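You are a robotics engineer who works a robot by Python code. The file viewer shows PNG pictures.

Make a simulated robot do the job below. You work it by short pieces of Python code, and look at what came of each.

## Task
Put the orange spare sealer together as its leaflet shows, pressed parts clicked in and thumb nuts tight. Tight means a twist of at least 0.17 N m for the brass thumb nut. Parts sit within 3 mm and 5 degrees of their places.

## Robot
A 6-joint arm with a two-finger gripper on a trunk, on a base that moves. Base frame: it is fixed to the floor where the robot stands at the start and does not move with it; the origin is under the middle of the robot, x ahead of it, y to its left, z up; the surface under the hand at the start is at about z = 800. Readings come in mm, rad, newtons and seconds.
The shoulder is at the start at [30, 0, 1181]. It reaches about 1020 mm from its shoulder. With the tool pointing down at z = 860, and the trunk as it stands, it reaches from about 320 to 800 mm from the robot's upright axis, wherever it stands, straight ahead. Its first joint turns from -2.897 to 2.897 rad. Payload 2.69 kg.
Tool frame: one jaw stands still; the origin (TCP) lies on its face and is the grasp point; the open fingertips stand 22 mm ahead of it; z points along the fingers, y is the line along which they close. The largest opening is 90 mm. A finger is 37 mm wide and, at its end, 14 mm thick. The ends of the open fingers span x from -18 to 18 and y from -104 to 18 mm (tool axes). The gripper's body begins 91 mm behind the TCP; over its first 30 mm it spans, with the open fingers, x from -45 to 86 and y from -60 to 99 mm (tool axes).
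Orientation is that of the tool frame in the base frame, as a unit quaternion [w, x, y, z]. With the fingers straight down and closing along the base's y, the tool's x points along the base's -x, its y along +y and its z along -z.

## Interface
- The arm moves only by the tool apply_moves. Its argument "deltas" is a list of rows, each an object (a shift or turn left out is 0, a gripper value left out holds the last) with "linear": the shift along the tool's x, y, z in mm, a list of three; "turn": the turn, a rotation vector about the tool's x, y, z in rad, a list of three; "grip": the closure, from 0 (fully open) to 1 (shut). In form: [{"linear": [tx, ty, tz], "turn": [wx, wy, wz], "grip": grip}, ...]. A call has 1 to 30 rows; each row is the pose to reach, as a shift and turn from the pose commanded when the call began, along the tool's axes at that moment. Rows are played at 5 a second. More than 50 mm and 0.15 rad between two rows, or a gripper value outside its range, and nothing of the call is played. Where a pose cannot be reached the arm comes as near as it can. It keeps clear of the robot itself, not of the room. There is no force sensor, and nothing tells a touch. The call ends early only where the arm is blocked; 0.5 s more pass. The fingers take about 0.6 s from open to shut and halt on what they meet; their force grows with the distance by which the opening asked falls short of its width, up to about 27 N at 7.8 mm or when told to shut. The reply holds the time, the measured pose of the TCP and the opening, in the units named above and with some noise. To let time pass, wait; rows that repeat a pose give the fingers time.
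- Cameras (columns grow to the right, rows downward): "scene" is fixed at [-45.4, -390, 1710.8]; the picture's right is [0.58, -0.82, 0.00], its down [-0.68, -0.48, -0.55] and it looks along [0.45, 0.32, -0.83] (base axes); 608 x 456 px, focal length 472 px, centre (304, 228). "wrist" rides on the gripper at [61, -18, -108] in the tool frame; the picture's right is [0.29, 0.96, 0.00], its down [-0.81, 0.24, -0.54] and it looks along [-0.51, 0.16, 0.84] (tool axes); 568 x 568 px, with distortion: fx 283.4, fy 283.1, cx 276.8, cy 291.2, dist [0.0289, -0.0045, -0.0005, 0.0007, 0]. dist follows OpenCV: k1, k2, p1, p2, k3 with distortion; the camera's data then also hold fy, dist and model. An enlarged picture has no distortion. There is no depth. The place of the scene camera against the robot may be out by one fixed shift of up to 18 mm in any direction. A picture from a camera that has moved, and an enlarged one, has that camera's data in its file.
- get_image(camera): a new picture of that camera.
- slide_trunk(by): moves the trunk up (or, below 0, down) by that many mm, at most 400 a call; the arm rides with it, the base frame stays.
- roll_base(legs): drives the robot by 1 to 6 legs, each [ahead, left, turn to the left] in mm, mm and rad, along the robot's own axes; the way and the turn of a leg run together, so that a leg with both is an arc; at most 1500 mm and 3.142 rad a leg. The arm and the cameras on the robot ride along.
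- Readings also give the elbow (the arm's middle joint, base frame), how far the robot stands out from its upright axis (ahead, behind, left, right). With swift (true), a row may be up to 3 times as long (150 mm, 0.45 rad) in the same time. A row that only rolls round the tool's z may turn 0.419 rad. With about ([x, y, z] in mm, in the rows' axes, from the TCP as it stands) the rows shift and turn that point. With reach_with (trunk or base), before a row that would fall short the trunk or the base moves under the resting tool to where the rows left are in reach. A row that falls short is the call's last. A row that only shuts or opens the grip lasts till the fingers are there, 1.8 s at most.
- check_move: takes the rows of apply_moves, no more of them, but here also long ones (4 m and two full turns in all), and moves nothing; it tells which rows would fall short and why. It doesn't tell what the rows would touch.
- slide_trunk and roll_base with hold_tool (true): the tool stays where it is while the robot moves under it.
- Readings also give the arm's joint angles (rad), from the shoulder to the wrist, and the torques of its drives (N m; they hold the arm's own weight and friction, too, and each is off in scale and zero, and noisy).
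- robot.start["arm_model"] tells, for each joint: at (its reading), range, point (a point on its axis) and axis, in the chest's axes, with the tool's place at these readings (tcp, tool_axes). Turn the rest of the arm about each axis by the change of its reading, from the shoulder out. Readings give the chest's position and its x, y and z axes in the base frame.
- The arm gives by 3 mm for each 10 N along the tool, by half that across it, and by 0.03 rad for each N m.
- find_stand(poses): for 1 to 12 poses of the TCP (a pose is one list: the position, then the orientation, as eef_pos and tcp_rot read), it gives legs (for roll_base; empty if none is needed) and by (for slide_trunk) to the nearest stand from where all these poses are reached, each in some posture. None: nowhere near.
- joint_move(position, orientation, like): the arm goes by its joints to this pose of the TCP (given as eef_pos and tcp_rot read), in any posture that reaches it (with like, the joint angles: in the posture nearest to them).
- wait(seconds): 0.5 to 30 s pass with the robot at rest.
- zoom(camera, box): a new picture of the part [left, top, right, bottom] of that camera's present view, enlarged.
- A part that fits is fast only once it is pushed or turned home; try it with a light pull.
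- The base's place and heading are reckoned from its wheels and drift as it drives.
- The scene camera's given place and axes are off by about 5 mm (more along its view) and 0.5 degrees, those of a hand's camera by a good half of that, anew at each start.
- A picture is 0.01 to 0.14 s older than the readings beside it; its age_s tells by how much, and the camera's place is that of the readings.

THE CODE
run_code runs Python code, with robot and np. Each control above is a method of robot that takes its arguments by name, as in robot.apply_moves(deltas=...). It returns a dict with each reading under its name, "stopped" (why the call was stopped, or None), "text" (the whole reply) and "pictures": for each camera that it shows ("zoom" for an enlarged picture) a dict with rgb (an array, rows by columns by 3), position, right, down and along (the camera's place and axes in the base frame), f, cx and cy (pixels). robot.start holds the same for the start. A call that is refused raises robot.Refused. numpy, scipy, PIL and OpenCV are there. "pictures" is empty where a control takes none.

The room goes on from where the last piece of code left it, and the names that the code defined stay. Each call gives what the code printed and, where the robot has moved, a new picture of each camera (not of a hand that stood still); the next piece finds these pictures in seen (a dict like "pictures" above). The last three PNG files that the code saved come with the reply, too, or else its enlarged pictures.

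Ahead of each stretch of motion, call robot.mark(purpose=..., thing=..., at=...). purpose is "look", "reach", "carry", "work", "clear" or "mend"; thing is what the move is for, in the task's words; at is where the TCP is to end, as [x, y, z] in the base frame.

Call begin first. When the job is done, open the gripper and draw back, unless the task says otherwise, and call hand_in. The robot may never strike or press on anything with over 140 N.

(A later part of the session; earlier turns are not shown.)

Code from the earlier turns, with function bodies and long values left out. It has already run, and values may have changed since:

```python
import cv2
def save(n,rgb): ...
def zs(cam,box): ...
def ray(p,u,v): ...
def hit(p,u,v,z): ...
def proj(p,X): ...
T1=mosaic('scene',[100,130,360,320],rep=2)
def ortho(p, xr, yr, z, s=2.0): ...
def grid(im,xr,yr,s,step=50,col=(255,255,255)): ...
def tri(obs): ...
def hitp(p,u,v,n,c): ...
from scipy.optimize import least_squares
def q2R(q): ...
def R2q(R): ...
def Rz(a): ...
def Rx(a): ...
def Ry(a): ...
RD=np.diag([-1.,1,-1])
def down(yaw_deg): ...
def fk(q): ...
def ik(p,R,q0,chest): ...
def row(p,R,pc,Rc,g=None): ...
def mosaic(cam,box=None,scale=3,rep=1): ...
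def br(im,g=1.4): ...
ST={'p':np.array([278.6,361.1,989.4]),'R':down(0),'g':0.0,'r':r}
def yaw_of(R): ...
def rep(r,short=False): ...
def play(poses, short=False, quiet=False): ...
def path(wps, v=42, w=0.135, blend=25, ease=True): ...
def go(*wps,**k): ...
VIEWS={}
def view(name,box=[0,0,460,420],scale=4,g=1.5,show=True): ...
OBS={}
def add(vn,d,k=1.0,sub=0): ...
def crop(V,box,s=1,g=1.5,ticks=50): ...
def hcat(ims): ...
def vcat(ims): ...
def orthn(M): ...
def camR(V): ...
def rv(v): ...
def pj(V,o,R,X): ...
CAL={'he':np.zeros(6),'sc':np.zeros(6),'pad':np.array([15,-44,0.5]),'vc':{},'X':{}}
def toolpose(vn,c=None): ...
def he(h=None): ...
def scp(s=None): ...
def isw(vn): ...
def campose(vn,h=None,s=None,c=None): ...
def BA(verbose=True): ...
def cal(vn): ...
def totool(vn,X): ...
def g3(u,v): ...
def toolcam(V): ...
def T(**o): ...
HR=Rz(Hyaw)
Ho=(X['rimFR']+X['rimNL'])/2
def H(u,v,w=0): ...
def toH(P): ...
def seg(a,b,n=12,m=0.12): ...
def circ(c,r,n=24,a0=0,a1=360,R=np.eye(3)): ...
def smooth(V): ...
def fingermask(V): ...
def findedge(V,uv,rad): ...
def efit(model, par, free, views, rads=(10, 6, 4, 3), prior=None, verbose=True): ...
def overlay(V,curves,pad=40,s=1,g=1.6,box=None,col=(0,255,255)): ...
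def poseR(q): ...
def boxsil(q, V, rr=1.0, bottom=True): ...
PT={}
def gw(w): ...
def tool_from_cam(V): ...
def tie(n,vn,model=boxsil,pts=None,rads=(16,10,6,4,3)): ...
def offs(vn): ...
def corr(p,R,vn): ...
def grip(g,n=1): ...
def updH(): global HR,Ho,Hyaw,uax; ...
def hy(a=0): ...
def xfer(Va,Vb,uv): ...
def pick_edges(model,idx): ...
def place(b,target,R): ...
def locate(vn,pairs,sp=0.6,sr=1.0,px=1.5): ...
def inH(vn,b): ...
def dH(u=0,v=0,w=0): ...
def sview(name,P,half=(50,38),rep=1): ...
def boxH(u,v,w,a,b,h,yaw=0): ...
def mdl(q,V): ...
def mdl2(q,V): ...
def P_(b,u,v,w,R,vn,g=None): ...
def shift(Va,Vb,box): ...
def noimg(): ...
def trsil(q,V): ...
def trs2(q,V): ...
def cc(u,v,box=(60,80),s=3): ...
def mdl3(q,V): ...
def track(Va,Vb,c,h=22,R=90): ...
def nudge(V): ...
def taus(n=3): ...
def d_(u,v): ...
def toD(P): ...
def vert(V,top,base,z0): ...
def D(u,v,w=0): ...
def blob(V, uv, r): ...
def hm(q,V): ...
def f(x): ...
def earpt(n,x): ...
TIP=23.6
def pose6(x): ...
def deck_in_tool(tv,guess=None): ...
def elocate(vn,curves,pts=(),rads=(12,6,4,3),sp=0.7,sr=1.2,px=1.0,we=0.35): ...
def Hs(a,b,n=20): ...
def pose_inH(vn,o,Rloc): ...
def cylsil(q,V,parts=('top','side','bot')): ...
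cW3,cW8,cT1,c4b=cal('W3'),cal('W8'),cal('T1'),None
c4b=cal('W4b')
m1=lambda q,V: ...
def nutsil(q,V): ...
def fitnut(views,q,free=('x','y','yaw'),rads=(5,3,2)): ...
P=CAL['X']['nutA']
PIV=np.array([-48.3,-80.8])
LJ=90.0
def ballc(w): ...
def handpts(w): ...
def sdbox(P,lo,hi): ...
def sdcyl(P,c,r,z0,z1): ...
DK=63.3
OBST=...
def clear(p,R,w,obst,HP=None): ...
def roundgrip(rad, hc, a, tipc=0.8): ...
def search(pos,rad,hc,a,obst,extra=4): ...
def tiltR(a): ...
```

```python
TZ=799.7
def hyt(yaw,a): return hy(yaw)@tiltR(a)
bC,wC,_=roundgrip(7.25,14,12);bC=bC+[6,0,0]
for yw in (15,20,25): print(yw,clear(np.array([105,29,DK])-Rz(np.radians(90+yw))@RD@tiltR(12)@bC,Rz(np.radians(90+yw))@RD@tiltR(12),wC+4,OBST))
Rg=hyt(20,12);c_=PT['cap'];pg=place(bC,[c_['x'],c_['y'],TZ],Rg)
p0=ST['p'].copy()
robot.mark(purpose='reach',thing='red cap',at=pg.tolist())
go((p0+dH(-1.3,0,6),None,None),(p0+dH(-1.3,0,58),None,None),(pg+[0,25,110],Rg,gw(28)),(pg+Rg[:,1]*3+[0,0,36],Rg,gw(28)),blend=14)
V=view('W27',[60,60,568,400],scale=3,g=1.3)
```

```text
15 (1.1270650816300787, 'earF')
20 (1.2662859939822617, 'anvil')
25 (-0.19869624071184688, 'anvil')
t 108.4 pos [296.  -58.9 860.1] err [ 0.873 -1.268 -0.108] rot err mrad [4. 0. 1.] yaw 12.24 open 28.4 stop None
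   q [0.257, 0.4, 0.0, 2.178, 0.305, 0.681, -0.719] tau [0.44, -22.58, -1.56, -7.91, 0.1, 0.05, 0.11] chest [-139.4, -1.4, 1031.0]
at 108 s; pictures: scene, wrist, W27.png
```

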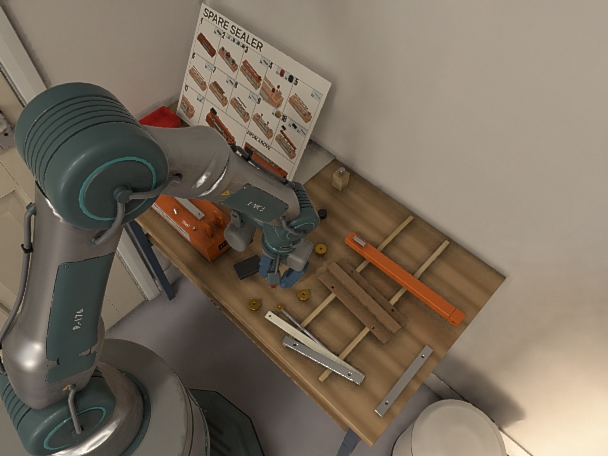

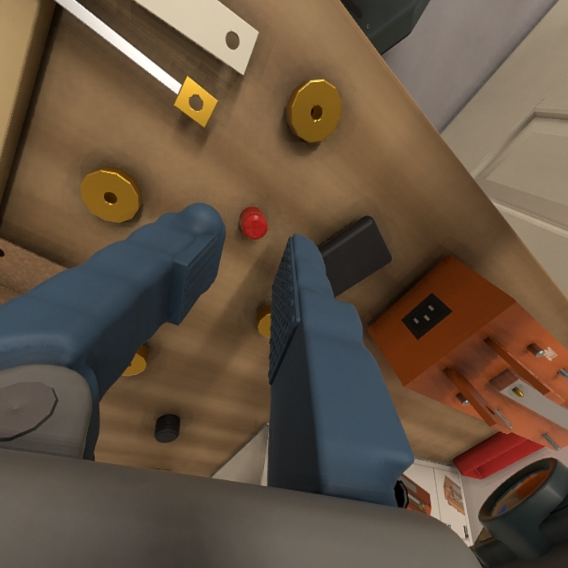

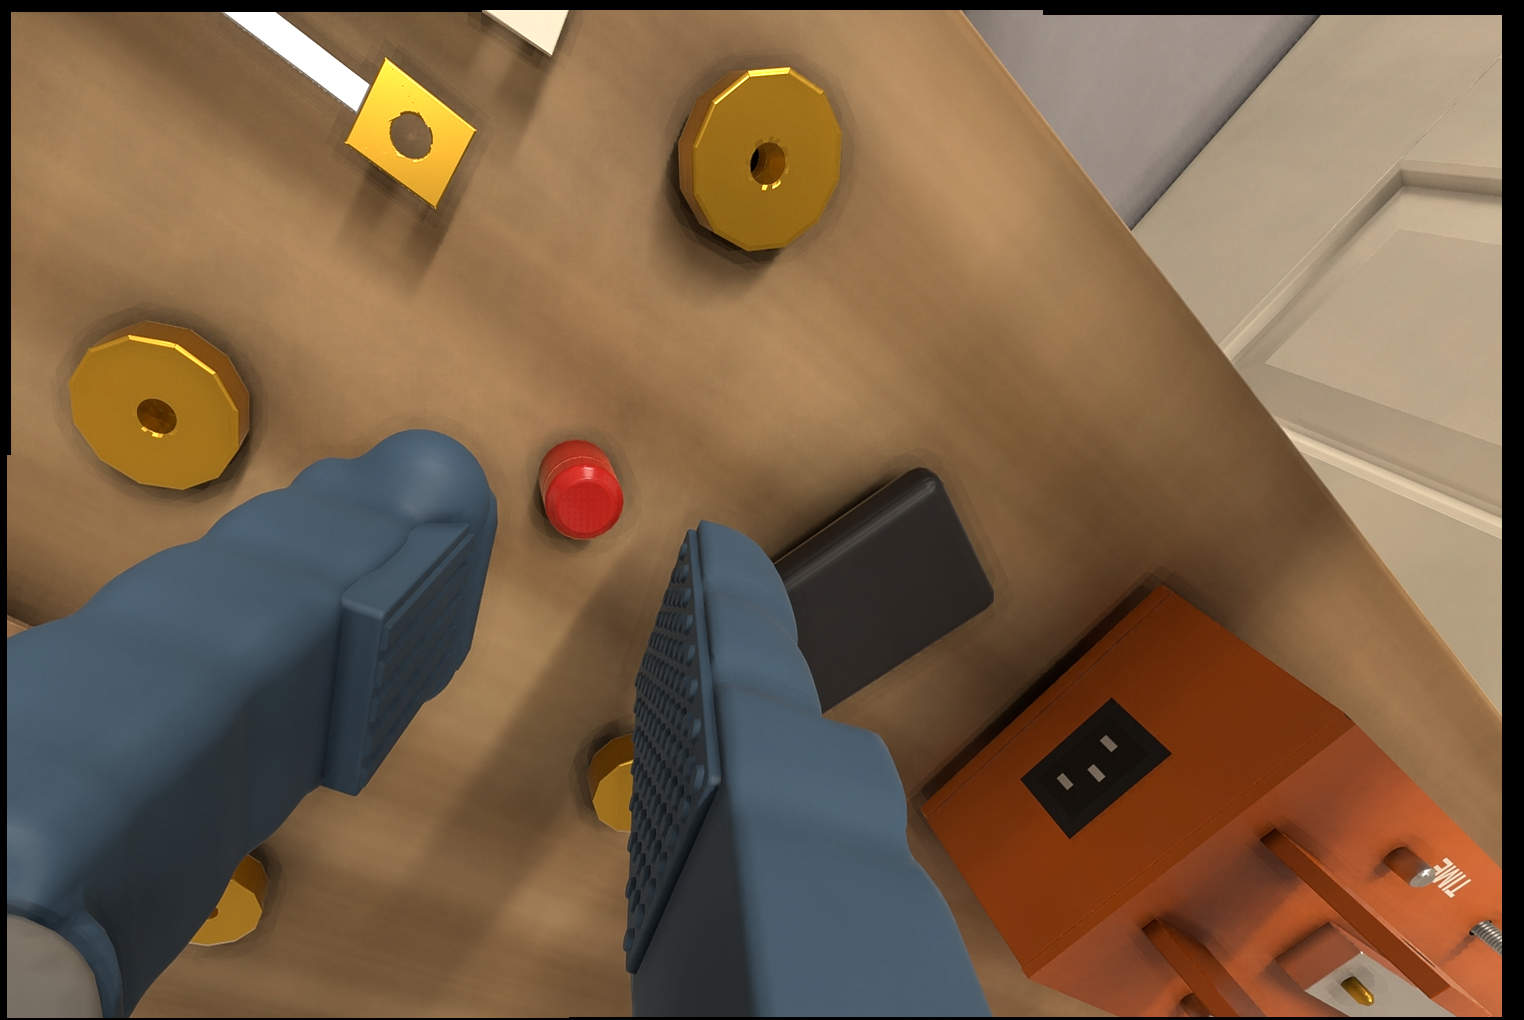

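```python
W27=VIEWS['W27']
add('W27',{'nutB':blob(W27,(767,162),19)[0],'nutC':blob(W27,(157,416),19)[0],'tabL':(411,136),'hb':(921,812),'capT':(585,503),'knobT':(442,1100)});del OBS['knobT']
add('T1',{'nutB':blob(T1,(925,1043),8)[0],'nutC':blob(T1,(1223,985),8)[0],'tabL':(1077,1065),'capT':(1038,912)});add('W8',{'nutB':(1341,524),'capT':(1222,336)})
BA(False);updH();print(CAL['he'],CAL['vc']['W27']);print({n:CAL['X'][n].round(1) for n in ['nutA','nutB','nutC','tabL','capT','hb']})
c27=cal('W27');c_=efit(m1,dict(PT['cap'],z=TZ),['x','y'],[c27],rads=(8,4,3))
pg,Rg_=corr(place(bC,[c_['x'],c_['y'],TZ],Rg)+Rg[:,1]*0.6,Rg,'W27')
ps=path([(pg+Rg[:,1]*1.5+[0,0,8],Rg_,gw(24)),(pg,Rg_,gw(21))],v=16,blend=4)
play(ps)
grip(1.0)
V=view('W28',[200,175,342,317],scale=4,g=1.5)
```

```text
211.95746299537015 809.5177977936261 809.3314123622348
[315.761 230.073 798.925] -97.83304820390256
[ 1.597 -1.62  -2.472  4.337  0.171 -2.03 ] [-0.088 -0.324 -0.173 -0.178  0.079  0.067]
{'nutA': array([352.9, -19.3, 813.7]), 'nutB': array([228.4, -66. , 813.8]), 'nutC': array([ 306.5, -136.7,  813.3]), 'tabL': array([ 251.1, -115. ,  818. ]), 'capT': array([290.5, -67.3, 815. ]), 'hb': array([336.1,  65.8, 805.3])}
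{'x': 290.73, 'y': -66.98} n 52 med px 0.34
t 110.0 pos [294.9 -60.  823.7] err [-0.182 -1.236 -0.092] rot err mrad [ 4. -0.  3.] yaw 12.35 open 25.5 stop None
   q [0.255, 0.476, 0.0, 2.192, 0.339, 0.592, -0.761] tau [0.87, -22.19, -1.21, -7.11, 0.17, 0.21, 0.07] chest [-139.3, -1.4, 1031.0]
t 110.6 pos [295.  -59.7 823.5] err [-0.082 -0.936 -0.292] rot err mrad [6. 2. 3.] yaw 12.34 open 13.5 stop None
at 111 s; pictures: scene, wrist, W28.png
```

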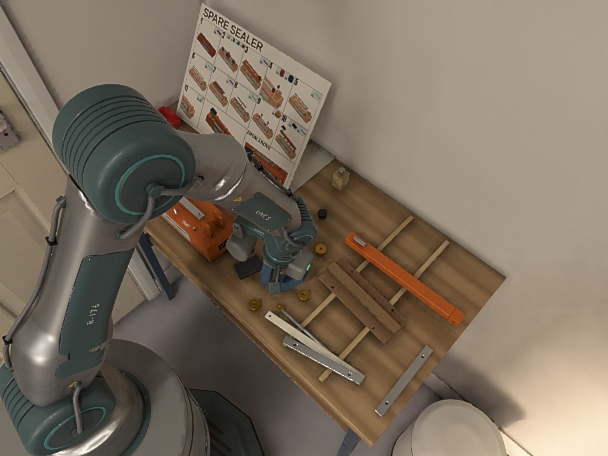

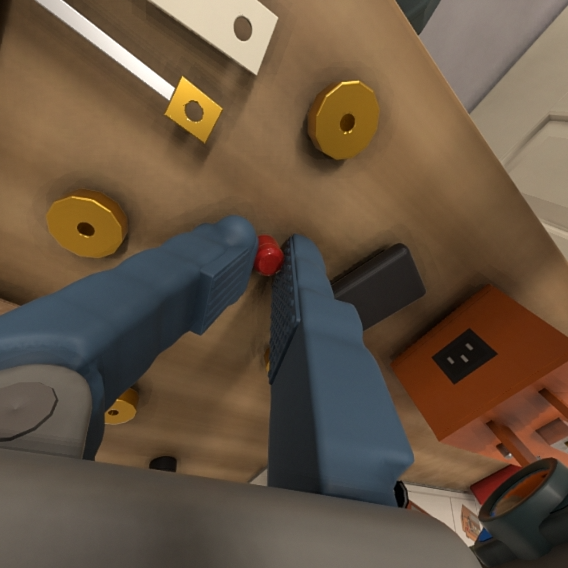

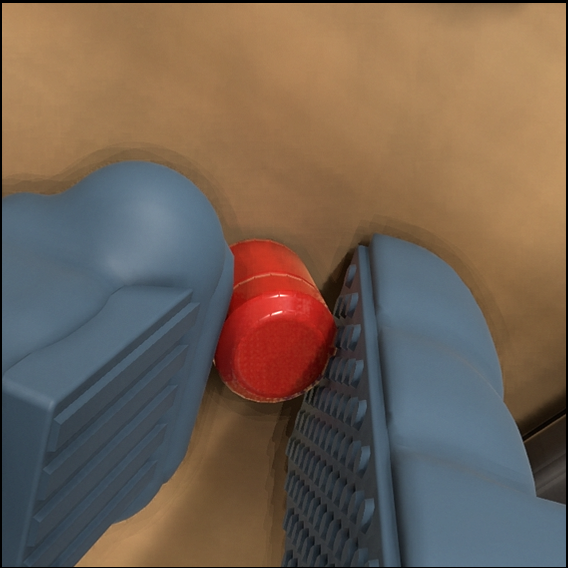

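```python
def chk(ps,w,obst=None):
    obst=OBST if obst is None else obst;HP=handpts(w);out=[]
    prev=(ST['p'],ST['R'])
    for p,R,g in ps:
        for t in (0.5,1): out.append(clear(toH(prev[0]*(1-t)+p*t),HR.T@R,w,obst,HP))
        prev=(p,R)
    print('least clearance',min(out));return min(out)[0]
Rp=hyt(19,12)
ph=place(bC,H(104,32,DK+17),Rp)
robot.mark(purpose='carry',thing='red cap',at=place(bC,H(105,29,DK),Rp).tolist())
p0=ST['p'].copy()
ps=path([(p0+[0,0,45],None,None),(place(bC,H(200,45,DK+50),Rp),Rp,None),(place(bC,H(103,40,DK+50),Rp),Rp,None),(ph,Rp,None)],blend=16,v=36)
assert chk(ps,14)>2
play(ps)
V=view('W29',[150,100,434,360],scale=5,g=1.4)
```

```text
least clearance (4.436639274461779, 'earF')
t 113.0 pos [336.3 128.5 903.4] err [-1.878 -0.396  0.291] rot err mrad [ 2. -2.  2.] yaw 11.32 open 12.7 stop None
   q [-0.171, 0.375, 0.0, 2.051, 0.316, 0.74, -0.262] tau [1.38, -23.53, -1.41, -9.76, 0.29, -0.05, 0.06] chest [-137.7, -1.3, 1031.3]
at 113 s; pictures: scene, wrist, W29.png
```

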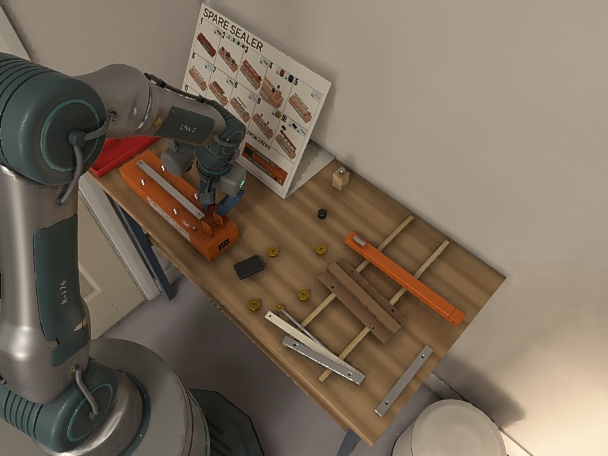

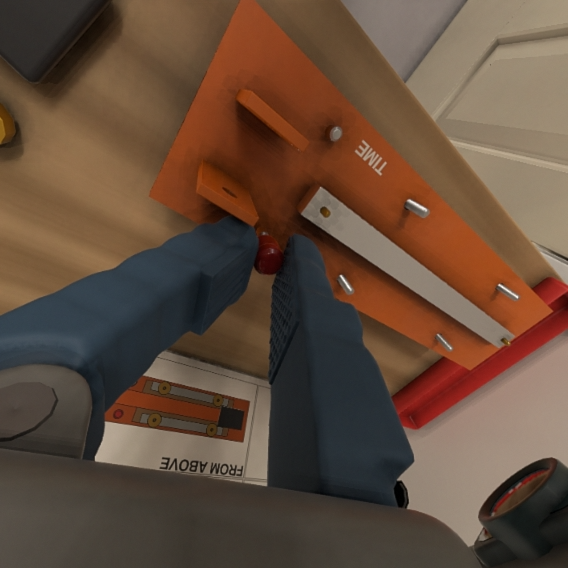

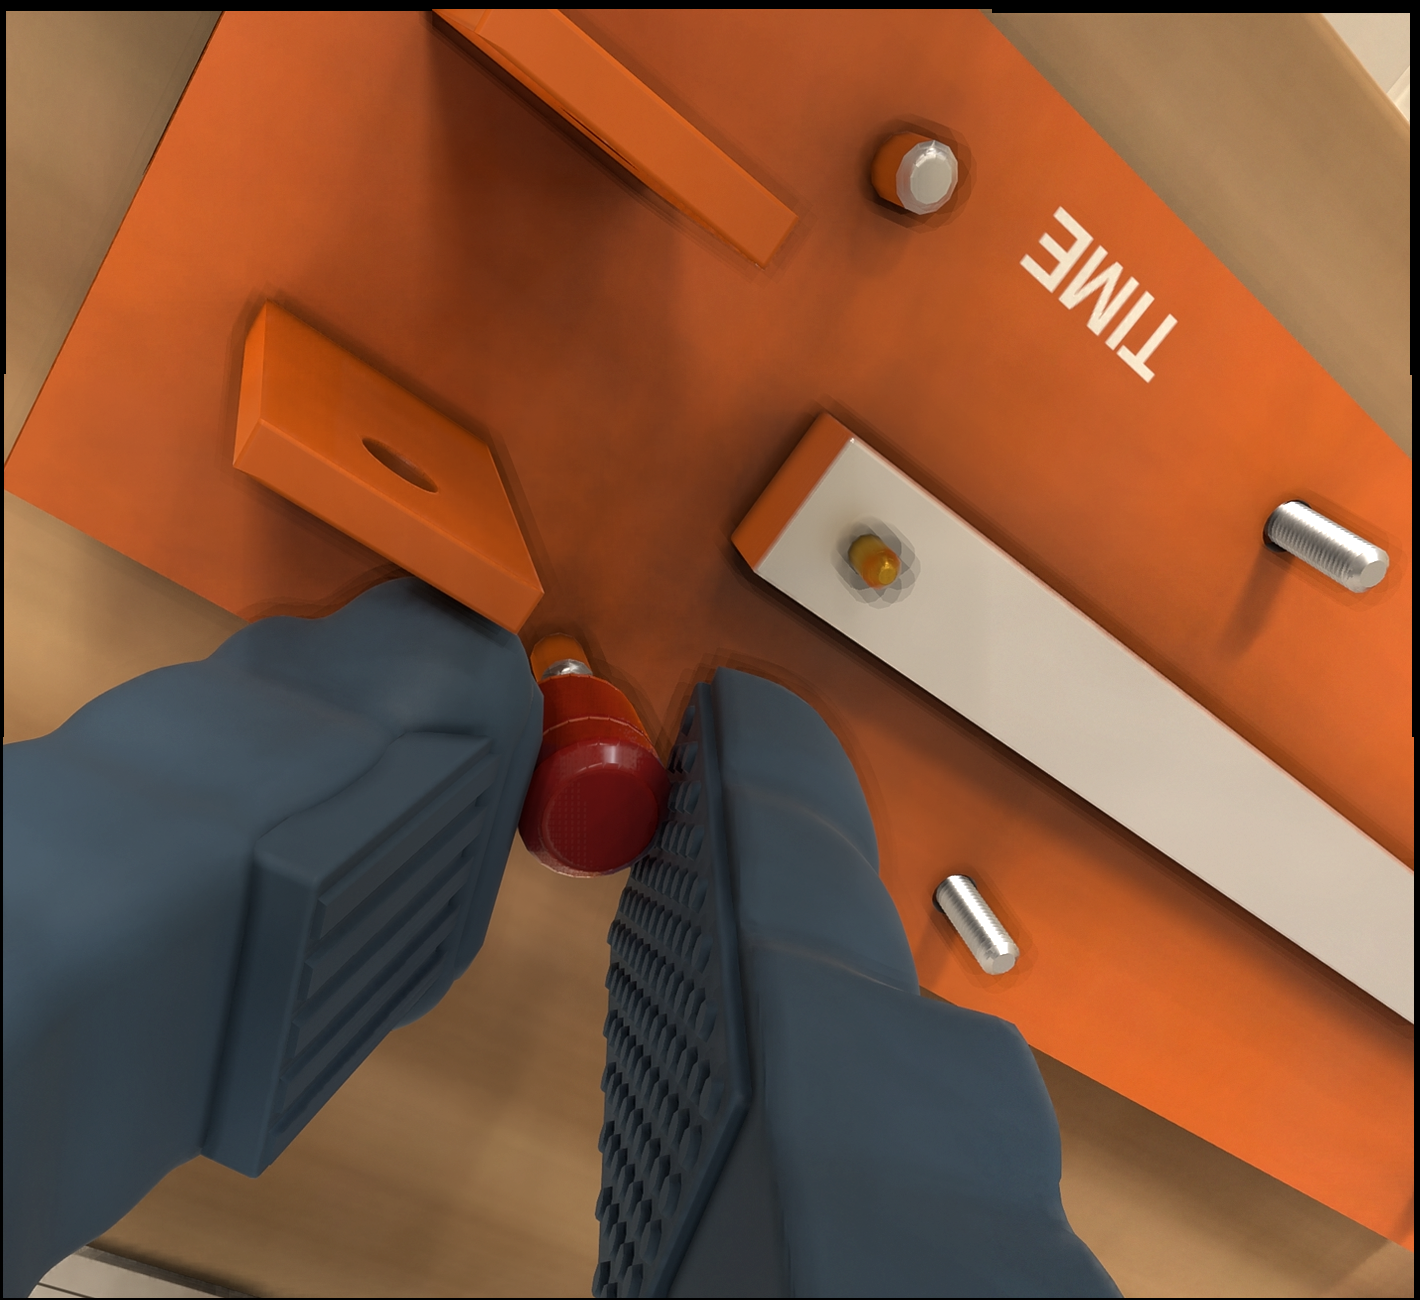

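```python
add('W29',{'sNR':(1372,572),'sFR':(1002,962),'pinN':(932,175),'AnNR':(853,438),'AnFR':(755,572),'BpR':(887,572),'tT':(1154,381),'tE1':(1060,207),'tE2':(1021,262),'erF':(233,466),'erF2':(516,633),'erN':(764,268)})
add('W26',{'sNR':(610,440),'sFR':(464,631),'pinN':(310,338),'tT':(466,368),'tE1':(388,316),'tE2':(377,342),'erF':(19,571),'erF2':(146,599)},1.25)
add('W27',{'pinN':(1423,876),'AnNR':(1359,953),'AnFR':(1305,986),'BpR':(1369,998),'erN':(1429,1001)});del OBS['erN']
BA(False);updH();print(CAL['he'],CAL['vc']['W29'],CAL['vc']['W26'])
for n in ['sNR','sFR','pinN','AnNR','AnFR','BpR','tT','tE1','tE2','erF','erF2']: print(n,toH(CAL['X'][n]).round(2),[np.round(proj(cal(v),CAL['X'][n])-uv,1).tolist() for v,uv in OBS[n].items() if v in('W26','W27','W29')])
c29=cal('W29')
def pm(q,V): return [circ(H(q['u'],q['v'],DK),q['r'],12,150,300,HR),circ(H(105,-29,DK+7.5),3,0+12)][:1]
qn=efit(lambda q,V:[circ(H(q['u'],q['v'],q['w']),q['r'],20)],dict(u=toH(CAL['X']['pinN'])[0],v=toH(CAL['X']['pinN'])[1],w=toH(CAL['X']['pinN'])[2]-0.8,r=3),['u','v','r'],[c29],rads=(5,3))
qp=efit(pm,dict(u=105,v=29,r=qn['r']),['u','v'],[c29],rads=(8,4,3))
tv=toolcam(VIEWS['W29'])
def capm(q,V):
    R=poseR(q);o=np.array([q['x'],q['y'],q['z']])
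    return [circ([0,0,16],5.1,24)@R.T+o,circ([0,0,0],7.25,12,-50,40)@R.T+o,circ([0,0,14],7.25,12,130,230)@R.T+o,circ([0,0,8.5],7.25,12,-50,50)@R.T+o][:3]
q0=dict(x=bC[0],y=bC[1],z=bC[2],yaw=0,rx=180+12,ry=0)
print(poseR(q0)[:,2],Rp.T@[0,0,1])
qc=efit(capm,q0,['x','y','z','rx','ry'],[tv],rads=(10,6,4,3),prior={'z':0.3})
save('a.png',hcat([overlay(c29,pm(qp,c29),s=3),overlay(tv,capm(qc,tv),s=2.5,g=1.8)]))
```

```text
212.0001418464195 809.5939962451304 809.4383411979844
[315.806 230.041 799.016] -97.82481962411002
[ 1.751 -1.705 -2.557  3.908 -0.355 -2.248] [-0.272 -0.078 -0.808 -0.081 -0.061  0.201] [-0.129  0.432  0.69   0.172 -0.133  0.031]
sNR [ 40.05 -29.02  79.03] [[-0.2, -0.2], [-0.1, -0.3]]
sFR [39.98 29.17 78.9 ] [[0.7, -1.3], [1.0, 3.4]]
pinN [103.97 -28.78  70.52] [[-0.7, 0.7], [0.1, -1.3], [1.3, -0.1]]
AnNR [95.72 -7.19 72.91] [[-0.8, 0.8], [2.1, -2.3]]
AnFR [95.34  8.47 72.56] [[0.7, -0.8], [-1.9, 2.2]]
BpR [86.75  0.34 78.88] [[0.3, -0.4], [-0.9, 0.9]]
tT [ 67.39 -29.94  64.13] [[-0.1, -0.1], [0.2, 0.1]]
tE1 [ 88.25 -35.41  63.4 ] [[-0.0, -0.0], [0.0, 0.0]]
tE2 [ 88.03 -29.59  63.5 ] [[0.2, 0.2], [-0.4, -0.3]]
erF [147.15  18.54 103.1 ] [[-0.2, -0.2], [0.4, 0.3]]
erF2 [123.1   18.45 102.96] [[0.1, 0.1], [-0.3, -0.2]]
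{'u': 103.94, 'v': -28.53, 'r': 2.97} n 20 med px 0.20
{'u': 105.45, 'v': 29.32} n 10 med px 0.53
[ 0.     0.208 -0.978] [ 0.     0.208 -0.978]
{'x': 5.82, 'y': -9.89, 'z': 20.43, 'rx': 192.53, 'ry': -2.16} n 47 med px 0.65
at 113 s; pictures: a.png
```

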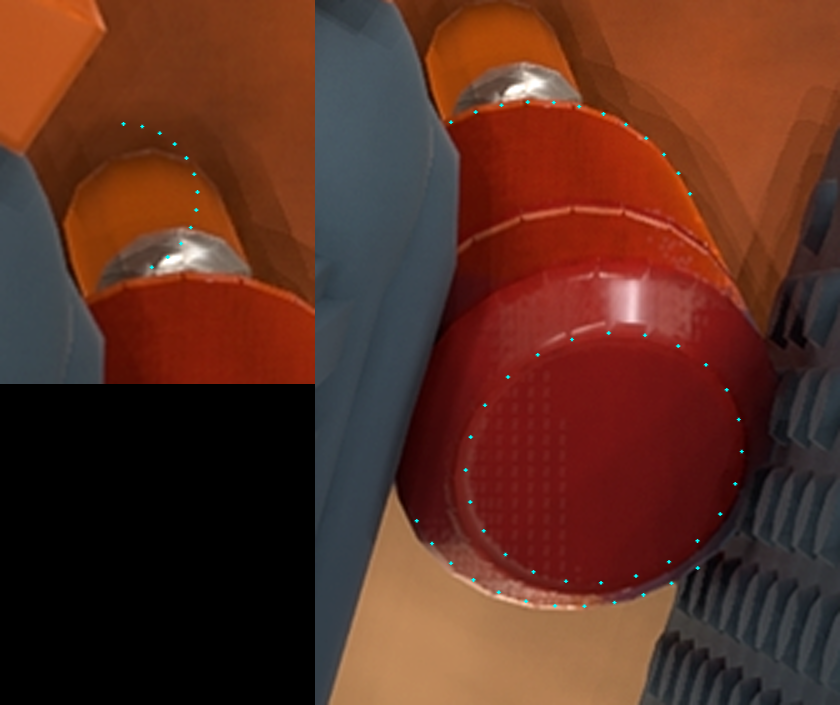

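```python
def pm(q,V): return [circ(H(q['u'],q['v'],DK+0.1),3.0,14,225,365,HR)]
qp=efit(pm,dict(u=104,v=29.5),['u','v'],[c29],rads=(6,4,3))
def capm(q,V):
    R=poseR(q);o=np.array([q['x'],q['y'],q['z']])
    return [circ([0,0,q['h']],q['rt'],24)@R.T+o,circ([0,0,0],q['r'],12,-50,30)@R.T+o,circ([0,0,q['h']-2],q['r'],12,140,215)@R.T+o,circ([0,0,q['hm']],q['r'],12,-50,40)@R.T+o]
q0=dict(x=bC[0],y=bC[1],z=22.3,yaw=0,rx=192,ry=0,h=16,rt=5.2,r=7.3,hm=8.5)
t28=toolcam(VIEWS['W28'])
qa=efit(capm,q0,['x','y','h','rt','r','hm'],[t28],rads=(8,5,3))
qc=efit(capm,qa,['x','y','z','rx','ry'],[tv],rads=(8,5,3),prior={'z':0.05})
save('a.png',hcat([overlay(c29,pm(qp,c29),s=3),overlay(t28,capm(qa,t28),s=2.6,g=1.6,pad=20),overlay(tv,capm(qc,tv),s=2.1,g=1.8,pad=20)]))
```

```text
{'u': 103.82, 'v': 29.76} n 14 med px 0.36
{'x': 4.87, 'y': -9.53, 'h': 15.47, 'rt': 5.6, 'r': 7.5, 'hm': 8.91} n 59 med px 0.45
{'x': 5.01, 'y': -10.01, 'z': 22.3, 'rx': 194.46, 'ry': 0.83} n 60 med px 0.50
at 113 s; pictures: a.png
```

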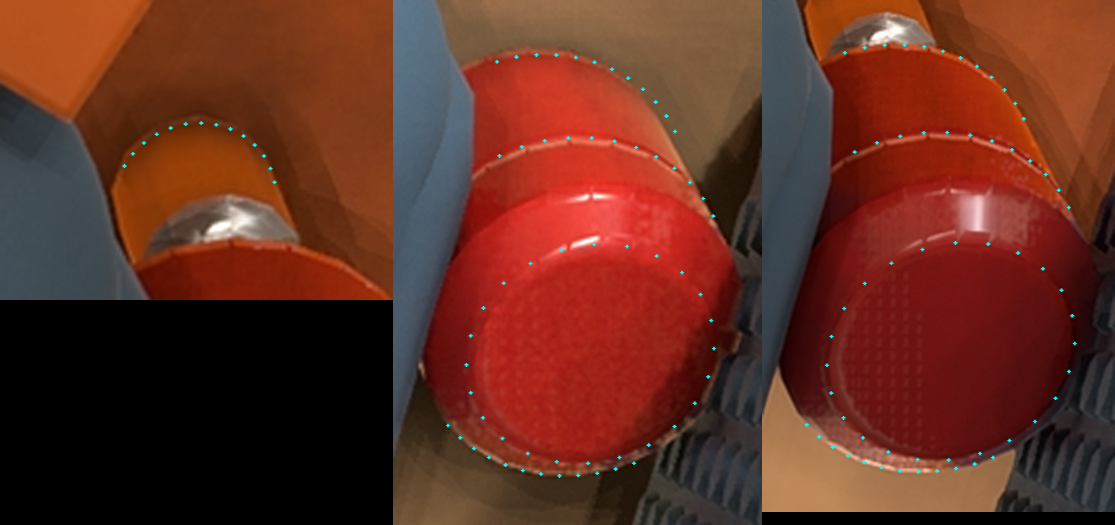

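```python
OBST['earN']=lambda P:sdbox(P,[123.1,-17.7,DK-5],[147.2,-14.2,DK+40]);OBST['earF']=lambda P:sdbox(P,[123.1,15,DK-5],[147.2,18.5,DK+40]);OBST['anvil']=lambda P:sdbox(P,[-136,-7.6,DK-5],[95.7,8.4,DK+9.7])
bC2=np.array([5.0,-10.0,22.3])
for yw in (14,17,20,23): 
    R_=Rz(np.radians(90+yw))@RD@tiltR(14);print(yw,[clear(np.array([103.9,29.6,DK])-R_@bC2,R_,w_,OBST) for w_ in (13,18)])
Rp=hyt(18,14)
play(path([P_(bC2,103.9,29.8,DK+10.5,Rp,'W29')],v=6),short=True)
V=view('W30',[200,150,342,292],scale=4,g=1.6)
```

```text
14 [(-1.5543552645176248, 'earF'), (-0.5643945459816422, 'earF')]
17 [(-0.6429982763672708, 'earF'), (0.6028553461804194, 'earF')]
20 [(0.2850063071377331, 'earF'), (0.7968060829519834, 'anvil')]
23 [(0.18444154629990983, 'anvil'), (0.18444154629990983, 'anvil')]
t 114.1 pos [337.5 128.3 897.1] err [ 0.907 -0.537  0.381] rot err mrad [-0.  4.  2.] yaw 10.12 open 12.7 stop None
at 114 s; pictures: scene, wrist, W30.png
```

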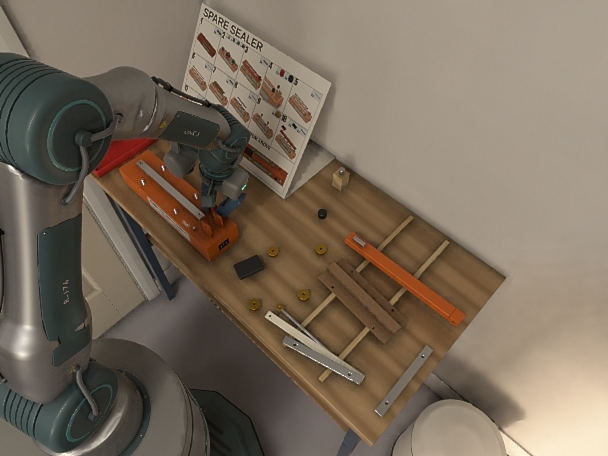

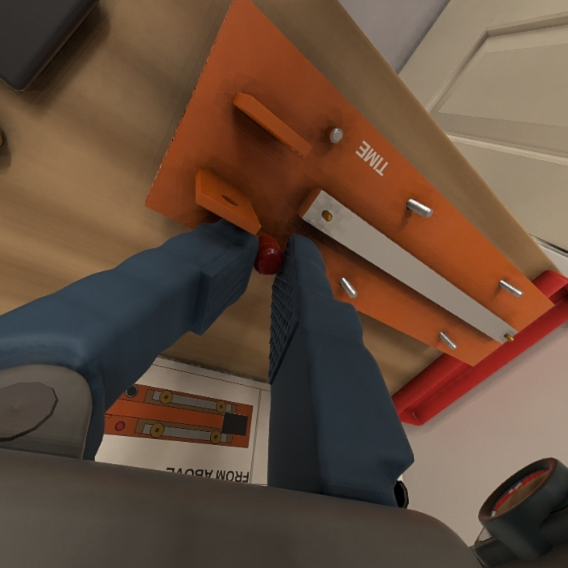

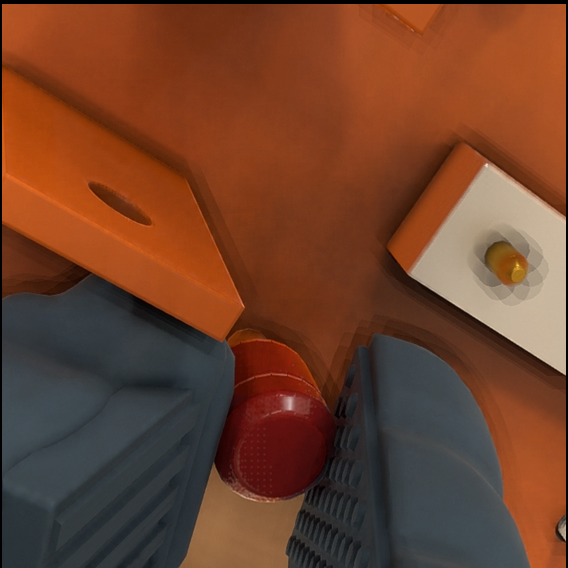

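```python
def patch(V,X,half,res,n=None):
    g=np.arange(-half,half+1e-6,res);a,b=np.meshgrid(g,g)
    P=X+a[...,None]*HR[:,0]+b[...,None]*HR[:,1];uv=proj(V,P).astype(np.float32)
    h,w=V['rgb'].shape[:2];ok=(uv[...,0]>3)&(uv[...,1]>3)&(uv[...,0]<w-4)&(uv[...,1]<h-4)
    m=cv2.remap(fingermask(V),uv[...,0],uv[...,1],cv2.INTER_NEAREST)
    return cv2.remap(smooth(V),uv[...,0],uv[...,1],cv2.INTER_LINEAR),ok&(m==0)
def autoloc(vn,LM,search=3.5,sp=0.7,sr=2.0,verbose=True,minc=0.7):
    # LM: list of (X, ref view name, half size)
    smooth(VIEWS[vn]);fingermask(VIEWS[vn]);res=0.1
    for it in range(2):
        V=cal(vn);pairs=[];info=[]
        for X,rn,half in LM:
            smooth(VIEWS[rn]);fingermask(VIEWS[rn])
            t,ok=patch(cal(rn),X,half,res);b,ok2=patch(V,X,half+search,res)
            k_=int(round(search/res))
            if ok.mean()<0.97 or ok2[k_:-k_,k_:-k_].mean()<0.9: continue
            m=cv2.matchTemplate(b,t,cv2.TM_CCOEFF_NORMED);j,i=np.unravel_index(m.argmax(),m.shape)
            if m.max()<minc or min(i,j)==0 or j==m.shape[0]-1 or i==m.shape[1]-1: continue
            dx=.5*(m[j,i-1]-m[j,i+1])/(m[j,i-1]-2*m[j,i]+m[j,i+1]);dy=.5*(m[j-1,i]-m[j+1,i])/(m[j-1,i]-2*m[j,i]+m[j+1,i])
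            pairs.append((X,proj(V,X+HR@[(i+dx)*res-search,(j+dy)*res-search,0])));info.append(round(float(m.max()),2))
        assert len(pairs)>0,'no landmarks'
        Xs=np.array([a for a,b in pairs]);uv=np.array([b for a,b in pairs]);px=0.9*V['f']/1133
        def f(c):
            o,R=campose(vn,c=c);return np.r_[((pj(V,o,R,Xs)-uv)/px).ravel(),c[:3]/sp,c[3:]/sr]
        s=least_squares(f,np.zeros(6),loss='soft_l1',f_scale=1.5);CAL['vc'][vn]=s.x;search=1.5
    if verbose: print('autoloc',len(pairs),'of',len(LM),info,'corr',s.x.round(1),'max px %.1f'%np.abs(s.fun[:-6]*px).max())
X=CAL['X']
LMD=[(X['AnNR'],'W29',2.2),(X['AnFR'],'W29',2.2),(X['erF'],'W29',1.5),(X['erF2'],'W29',1.2),(X['pinN'],'W29',2.2),(X['sNR'],'W29',1.8),(X['sFR'],'W29',1.8),(X['BpR'],'W29',1.2),(hit(c29,1056,250,Ho[2]+63.5),'W29',3),(hit(c29,1145,345,Ho[2]+63.5),'W29',3),(hit(c29,764,268,Ho[2]+103),'W29',1.5)]
V=view('W30b',[150,100,434,330],scale=4,show=False)
autoloc('W30b',LMD)
tv=toolcam(VIEWS['W30']);qc2=efit(capm,qc,['x','y','z','rx','ry'],[tv],rads=(5,3),prior={'z':0.05})
print('cap bottom',inH('W30b',[qc2['x'],qc2['y'],qc2['z']]))
p,R=toolpose('W30b');print(clear(toH(p),HR.T@R,12.7,OBST));noimg()
```

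```text
autoloc 11 of 11 [1.0, 1.0, 0.95, 0.91, 0.98, 0.99, 0.99, 0.97, 1.0, 1.0, 0.92] corr [-0.5 -0.3 -0.2  0.6 -1.2 -0.4] max px 1.3
{'x': 5.03, 'y': -9.99, 'z': 22.31, 'rx': 194.24, 'ry': 0.83} n 60 med px 0.40
cap bottom [104.508  30.91   74.659]
(0.9021895527879131, 'earF')
at 114 s; pictures: z.png
```

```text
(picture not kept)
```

```python
bC2=np.array([5.03,-10.0,22.3]);Rp=hyt(20,14.2)
play(path([P_(bC2,103.9,29.6,DK+9,Rp,'W30b'),P_(bC2,103.9,29.6,DK+4,Rp,'W30b')],v=2.5,blend=0.3))
def capstate(name):
    V=view(name,[170,120,434,310],scale=4,show=False);autoloc(name,LMD)
    tv=toolcam(V);q=efit(capm,qc,['x','y','z','rx','ry'],[tv],rads=(8,5,3),prior={'z':0.1})
    print('cap bottom',inH(name,[q['x'],q['y'],q['z']]));return V
V=capstate('W31');save('a.png',crop(V,[150,100,750,700],1,1.6))
```

```text
t 115.4 pos [334.8 128.5 890.2] err [-0.281 -1.144  0.798] rot err mrad [-3.  2.  2.] yaw 12.38 open 12.7 stop None
   q [-0.157, 0.4, 0.0, 2.065, 0.374, 0.721, -0.344] tau [-0.07, -22.13, -1.48, -9.2, 0.33, 0.0, 0.08] chest [-137.7, -1.5, 1031.3]
autoloc 9 of 11 [1.0, 0.98, 0.92, 0.88, 0.98, 0.89, 1.0, 1.0, 0.8] corr [-0.3 -0.1 -0.  -0.4 -0.4  1. ] max px 0.8
{'x': 5.11, 'y': -10.07, 'z': 22.28, 'rx': 194.66, 'ry': 1.21} n 58 med px 0.38
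cap bottom [103.766  29.107  66.933]
at 115 s; pictures: scene, wrist, a.png
```

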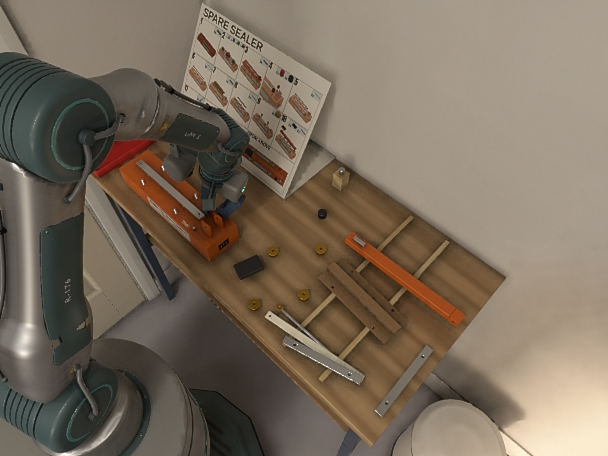

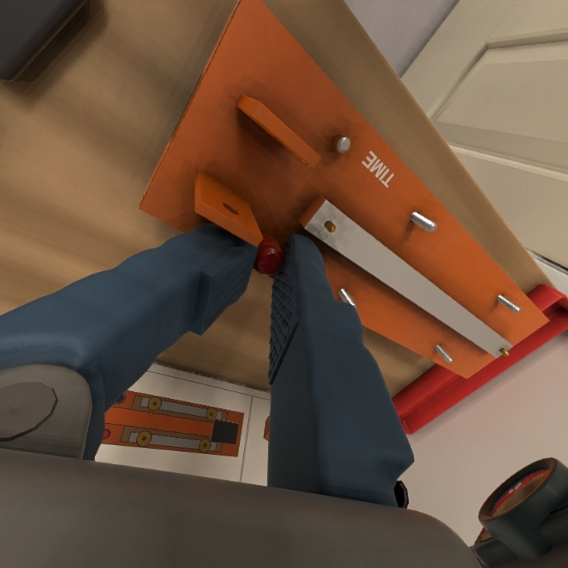

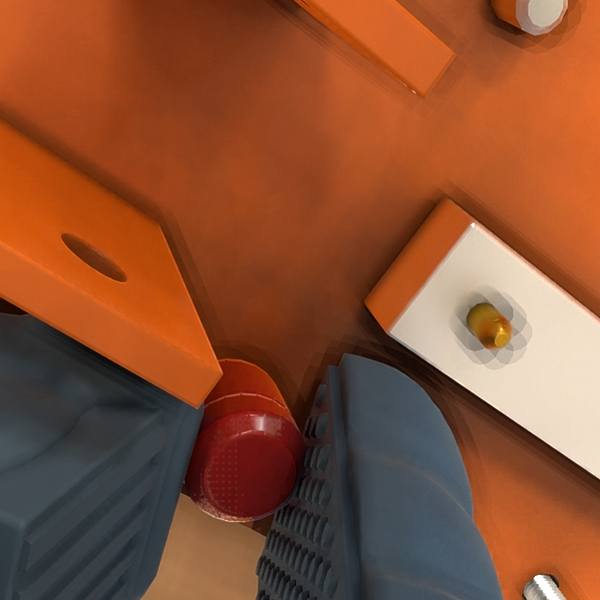

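```python
robot.mark(purpose='work',thing='red cap: press home, light pull',at=(ST['p']+[0,0,-3.6]).tolist())
pz=ST['p']+dH(0.1,0.3,0)
go((pz+[0,0,-3.6-6],None,None),v=4)
Va=capstate('W32')
go((pz+[0,0,-3.6+2.3],None,None),v=5)
Vb=capstate('W33')
save('a.png',hcat([crop(Va,[150,200,650,700],1,1.6),crop(Vb,[150,200,650,700],1,1.6)]))
```

```text
t 116.3 pos [334.2 128.4 887.2] err [-1.164 -1.105  7.398] rot err mrad [-3.  4.  3.] yaw 12.36 open 12.7 stop None
   q [-0.155, 0.412, 0.0, 2.059, 0.375, 0.719, -0.347] tau [1.21, -13.98, -1.69, -7.03, -0.34, -1.03, 0.0] chest [-139.6, -0.9, 1031.4]
autoloc 8 of 11 [1.0, 0.97, 0.88, 0.97, 0.87, 1.0, 1.0, 0.82] corr [ 0.5 -0.5 -0.7  0.6 -0.2  0.9] max px 0.6
{'x': 4.89, 'y': -9.86, 'z': 22.31, 'rx': 194.02, 'ry': 0.13} n 55 med px 0.38
cap bottom [104.001  29.563  63.663]
t 117.5 pos [335.  129.9 887.5] err [-0.364  0.395 -0.602] rot err mrad [-5.  2.  2.] yaw 12.37 open 12.7 stop None
   q [-0.157, 0.405, 0.0, 2.065, 0.375, 0.717, -0.347] tau [0.32, -25.35, -1.61, -10.03, 0.33, -0.02, 0.14] chest [-137.6, -0.9, 1030.8]
autoloc 8 of 11 [1.0, 0.97, 0.87, 0.96, 0.88, 0.99, 1.0, 0.83] corr [ 0.4 -1.8 -0.7  4.  -0.2 -1.7] max px 0.9
{'x': 4.95, 'y': -9.89, 'z': 22.3, 'rx': 193.78, 'ry': 0.46} n 56 med px 0.43
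cap bottom [103.948  29.537  63.747]
at 117 s; pictures: scene, wrist, a.png
```

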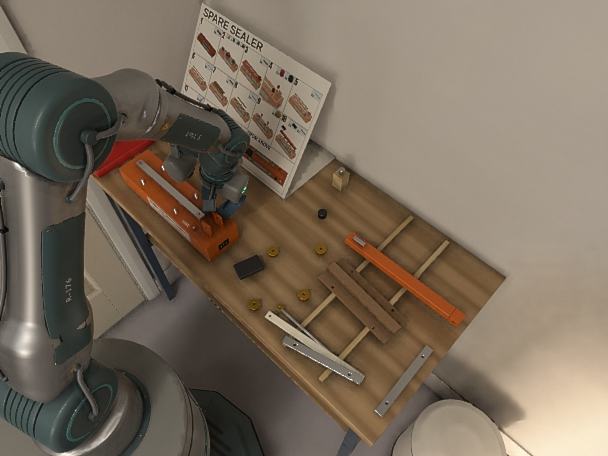

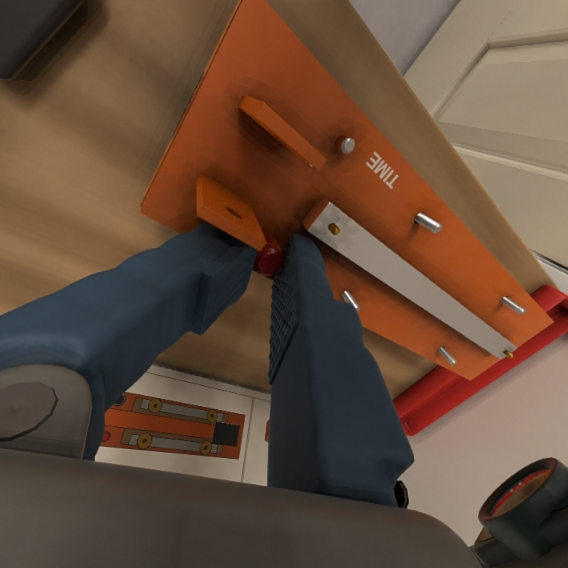

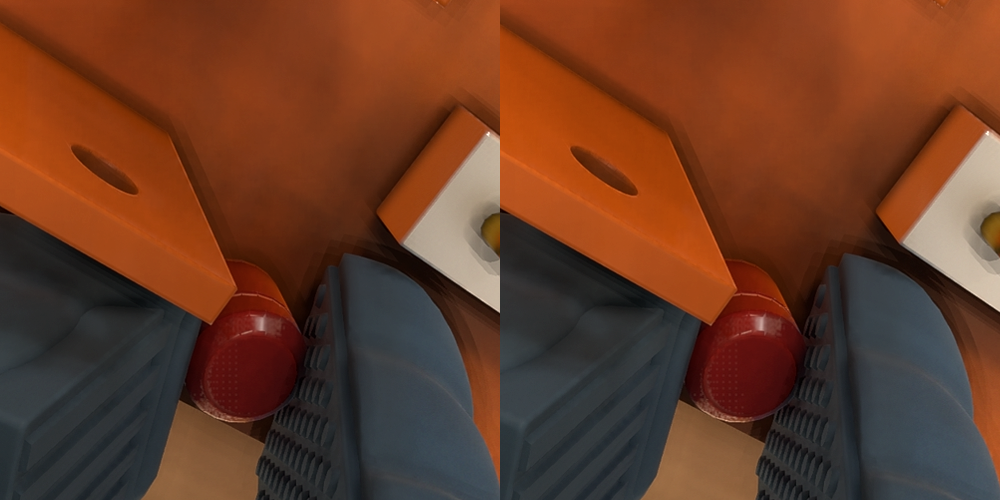

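```python
go((ST['p']+[0,0,1.3],None,None),v=5,ease=False)
Vc=capstate('W34');print(toolpose('W33')[0],tool_from_cam(VIEWS['W34'])[0],tool_from_cam(VIEWS['W33'])[0],tool_from_cam(VIEWS['W32'])[0])
sA=sview('sA',H(120,-20,60),half=(50,38),rep=1);save('a.png',br(sA['rgb'],1.6))
```

```text
t 118.0 pos [335.  129.9 889.2] err [-0.364  0.395 -0.202] rot err mrad [-7. -0.  2.] yaw 12.39 open 12.7 stop None
   q [-0.159, 0.401, 0.0, 2.065, 0.372, 0.719, -0.342] tau [-0.11, -25.35, -1.59, -10.18, 0.68, 0.12, 0.0] chest [-137.7, -1.1, 1030.8]
autoloc 8 of 11 [1.0, 0.97, 0.87, 0.96, 0.87, 1.0, 1.0, 0.8] corr [-0.3 -1.7 -2.8  7.3  1.5 -0.8] max px 1.4
{'x': 4.95, 'y': -9.92, 'z': 22.31, 'rx': 193.91, 'ry': 0.43} n 55 med px 0.39
cap bottom [104.033  29.55   63.899]
[334.842 128.113 886.816] [335.084 129.715 889.771] [334.442 129.922 887.557] [334.338 128.581 887.357]
at 118 s; pictures: scene, wrist, a.png
```

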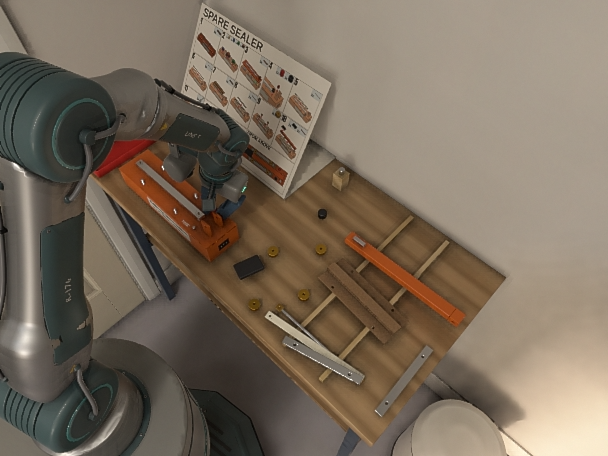

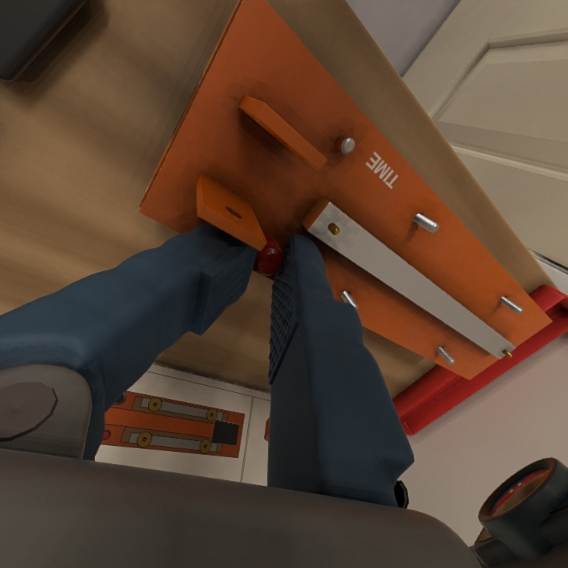

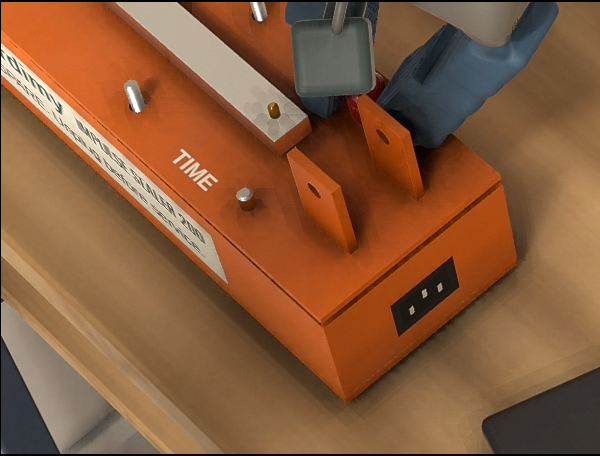

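```python
robot.mark(purpose='clear',thing='red cap',at=(ST['p']+[0,0,50]).tolist())
play([(ST['p']+[0,0,-3.6],ST['R'],1.0)],quiet=True)
grip(gw(20))
OBST['cap']=lambda P:sdcyl(P,[104,29.6],7.4,DK,DK+16)
res=[]
bK,wK,_=roundgrip(10.9,13,9)
for yw in range(-30,1,3):
    R_=Rz(np.radians(90+yw))@RD@tiltR(9)
    res.append((yw,[ (lambda c:(round(c[0],1),c[1]))(min(clear(np.array([104,-28.6,DK])-R_@(bK+[xo,0,0]),R_,w_,OBST) for w_ in (wK-1,wK+4))) for xo in (-6,-8)]))
print(res)
bK=bK+[-7.3,0,0];Rg=down(8)@tiltR(9);c_=PT['knob'];pg=place(bK,[c_['x'],c_['y'],TZ],Rg)
p0=ST['p'].copy();yh=ST['R'][:,1]*[1,1,0]
play(path([(p0+yh*1.5+[0,0,1.2],None,None),(p0+yh*1.5+dH(0,2,24),None,None)],v=10,blend=1),quiet=True)
robot.mark(purpose='reach',thing='black knob',at=pg.tolist())
go((p0+yh*1.5+dH(0,22,48),None,None),(pg+Rg[:,1]*3+[-25,25,75],Rg,gw(34)),(pg+Rg[:,1]*3+[0,0,34],Rg,gw(34)),blend=14)
V=view('W35',[130,130,400,330],scale=4,g=1.5)
```

```text
t 119.4 pos [334.  129.5 885.5] err [-1.364 -0.005 -0.302] rot err mrad [-5.  2.  1.] yaw 12.26 open 20.0 stop None
[(-30, [(-2.4, 'anvil'), (-1.1, 'anvil')]), (-27, [(-1.6, 'anvil'), (-0.4, 'anvil')]), (-24, [(-1.1, 'anvil'), (0.6, 'anvil')]), (-21, [(-0.2, 'anvil'), (1.7, 'anvil')]), (-18, [(0.9, 'anvil'), (2.8, 'anvil')]), (-15, [(0.3, 'earN'), (2.2, 'earN')]), (-12, [(-0.8, 'earN'), (1.1, 'earN')]), (-9, [(-1.9, 'earN'), (0.1, 'earN')]), (-6, [(-3.0, 'earN'), (-1.0, 'earN')]), (-3, [(-4.0, 'earN'), (-2.1, 'earN')]), (0, [(-5.1, 'earN'), (-3.1, 'earN')])]
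t 122.7 pos [495.5 -40.8 858. ] err [-0.139 -2.404 -0.279] rot err mrad [ 2. -3.  1.] yaw 8.07 open 34.2 stop None
   q [0.127, 0.731, 0.0, 1.539, 0.195, 0.916, -0.389] tau [0.16, -33.37, -1.36, -10.45, 0.11, -0.13, 0.13] chest [-136.4, -0.7, 1030.3]
at 123 s; pictures: scene, wrist, W35.png
```

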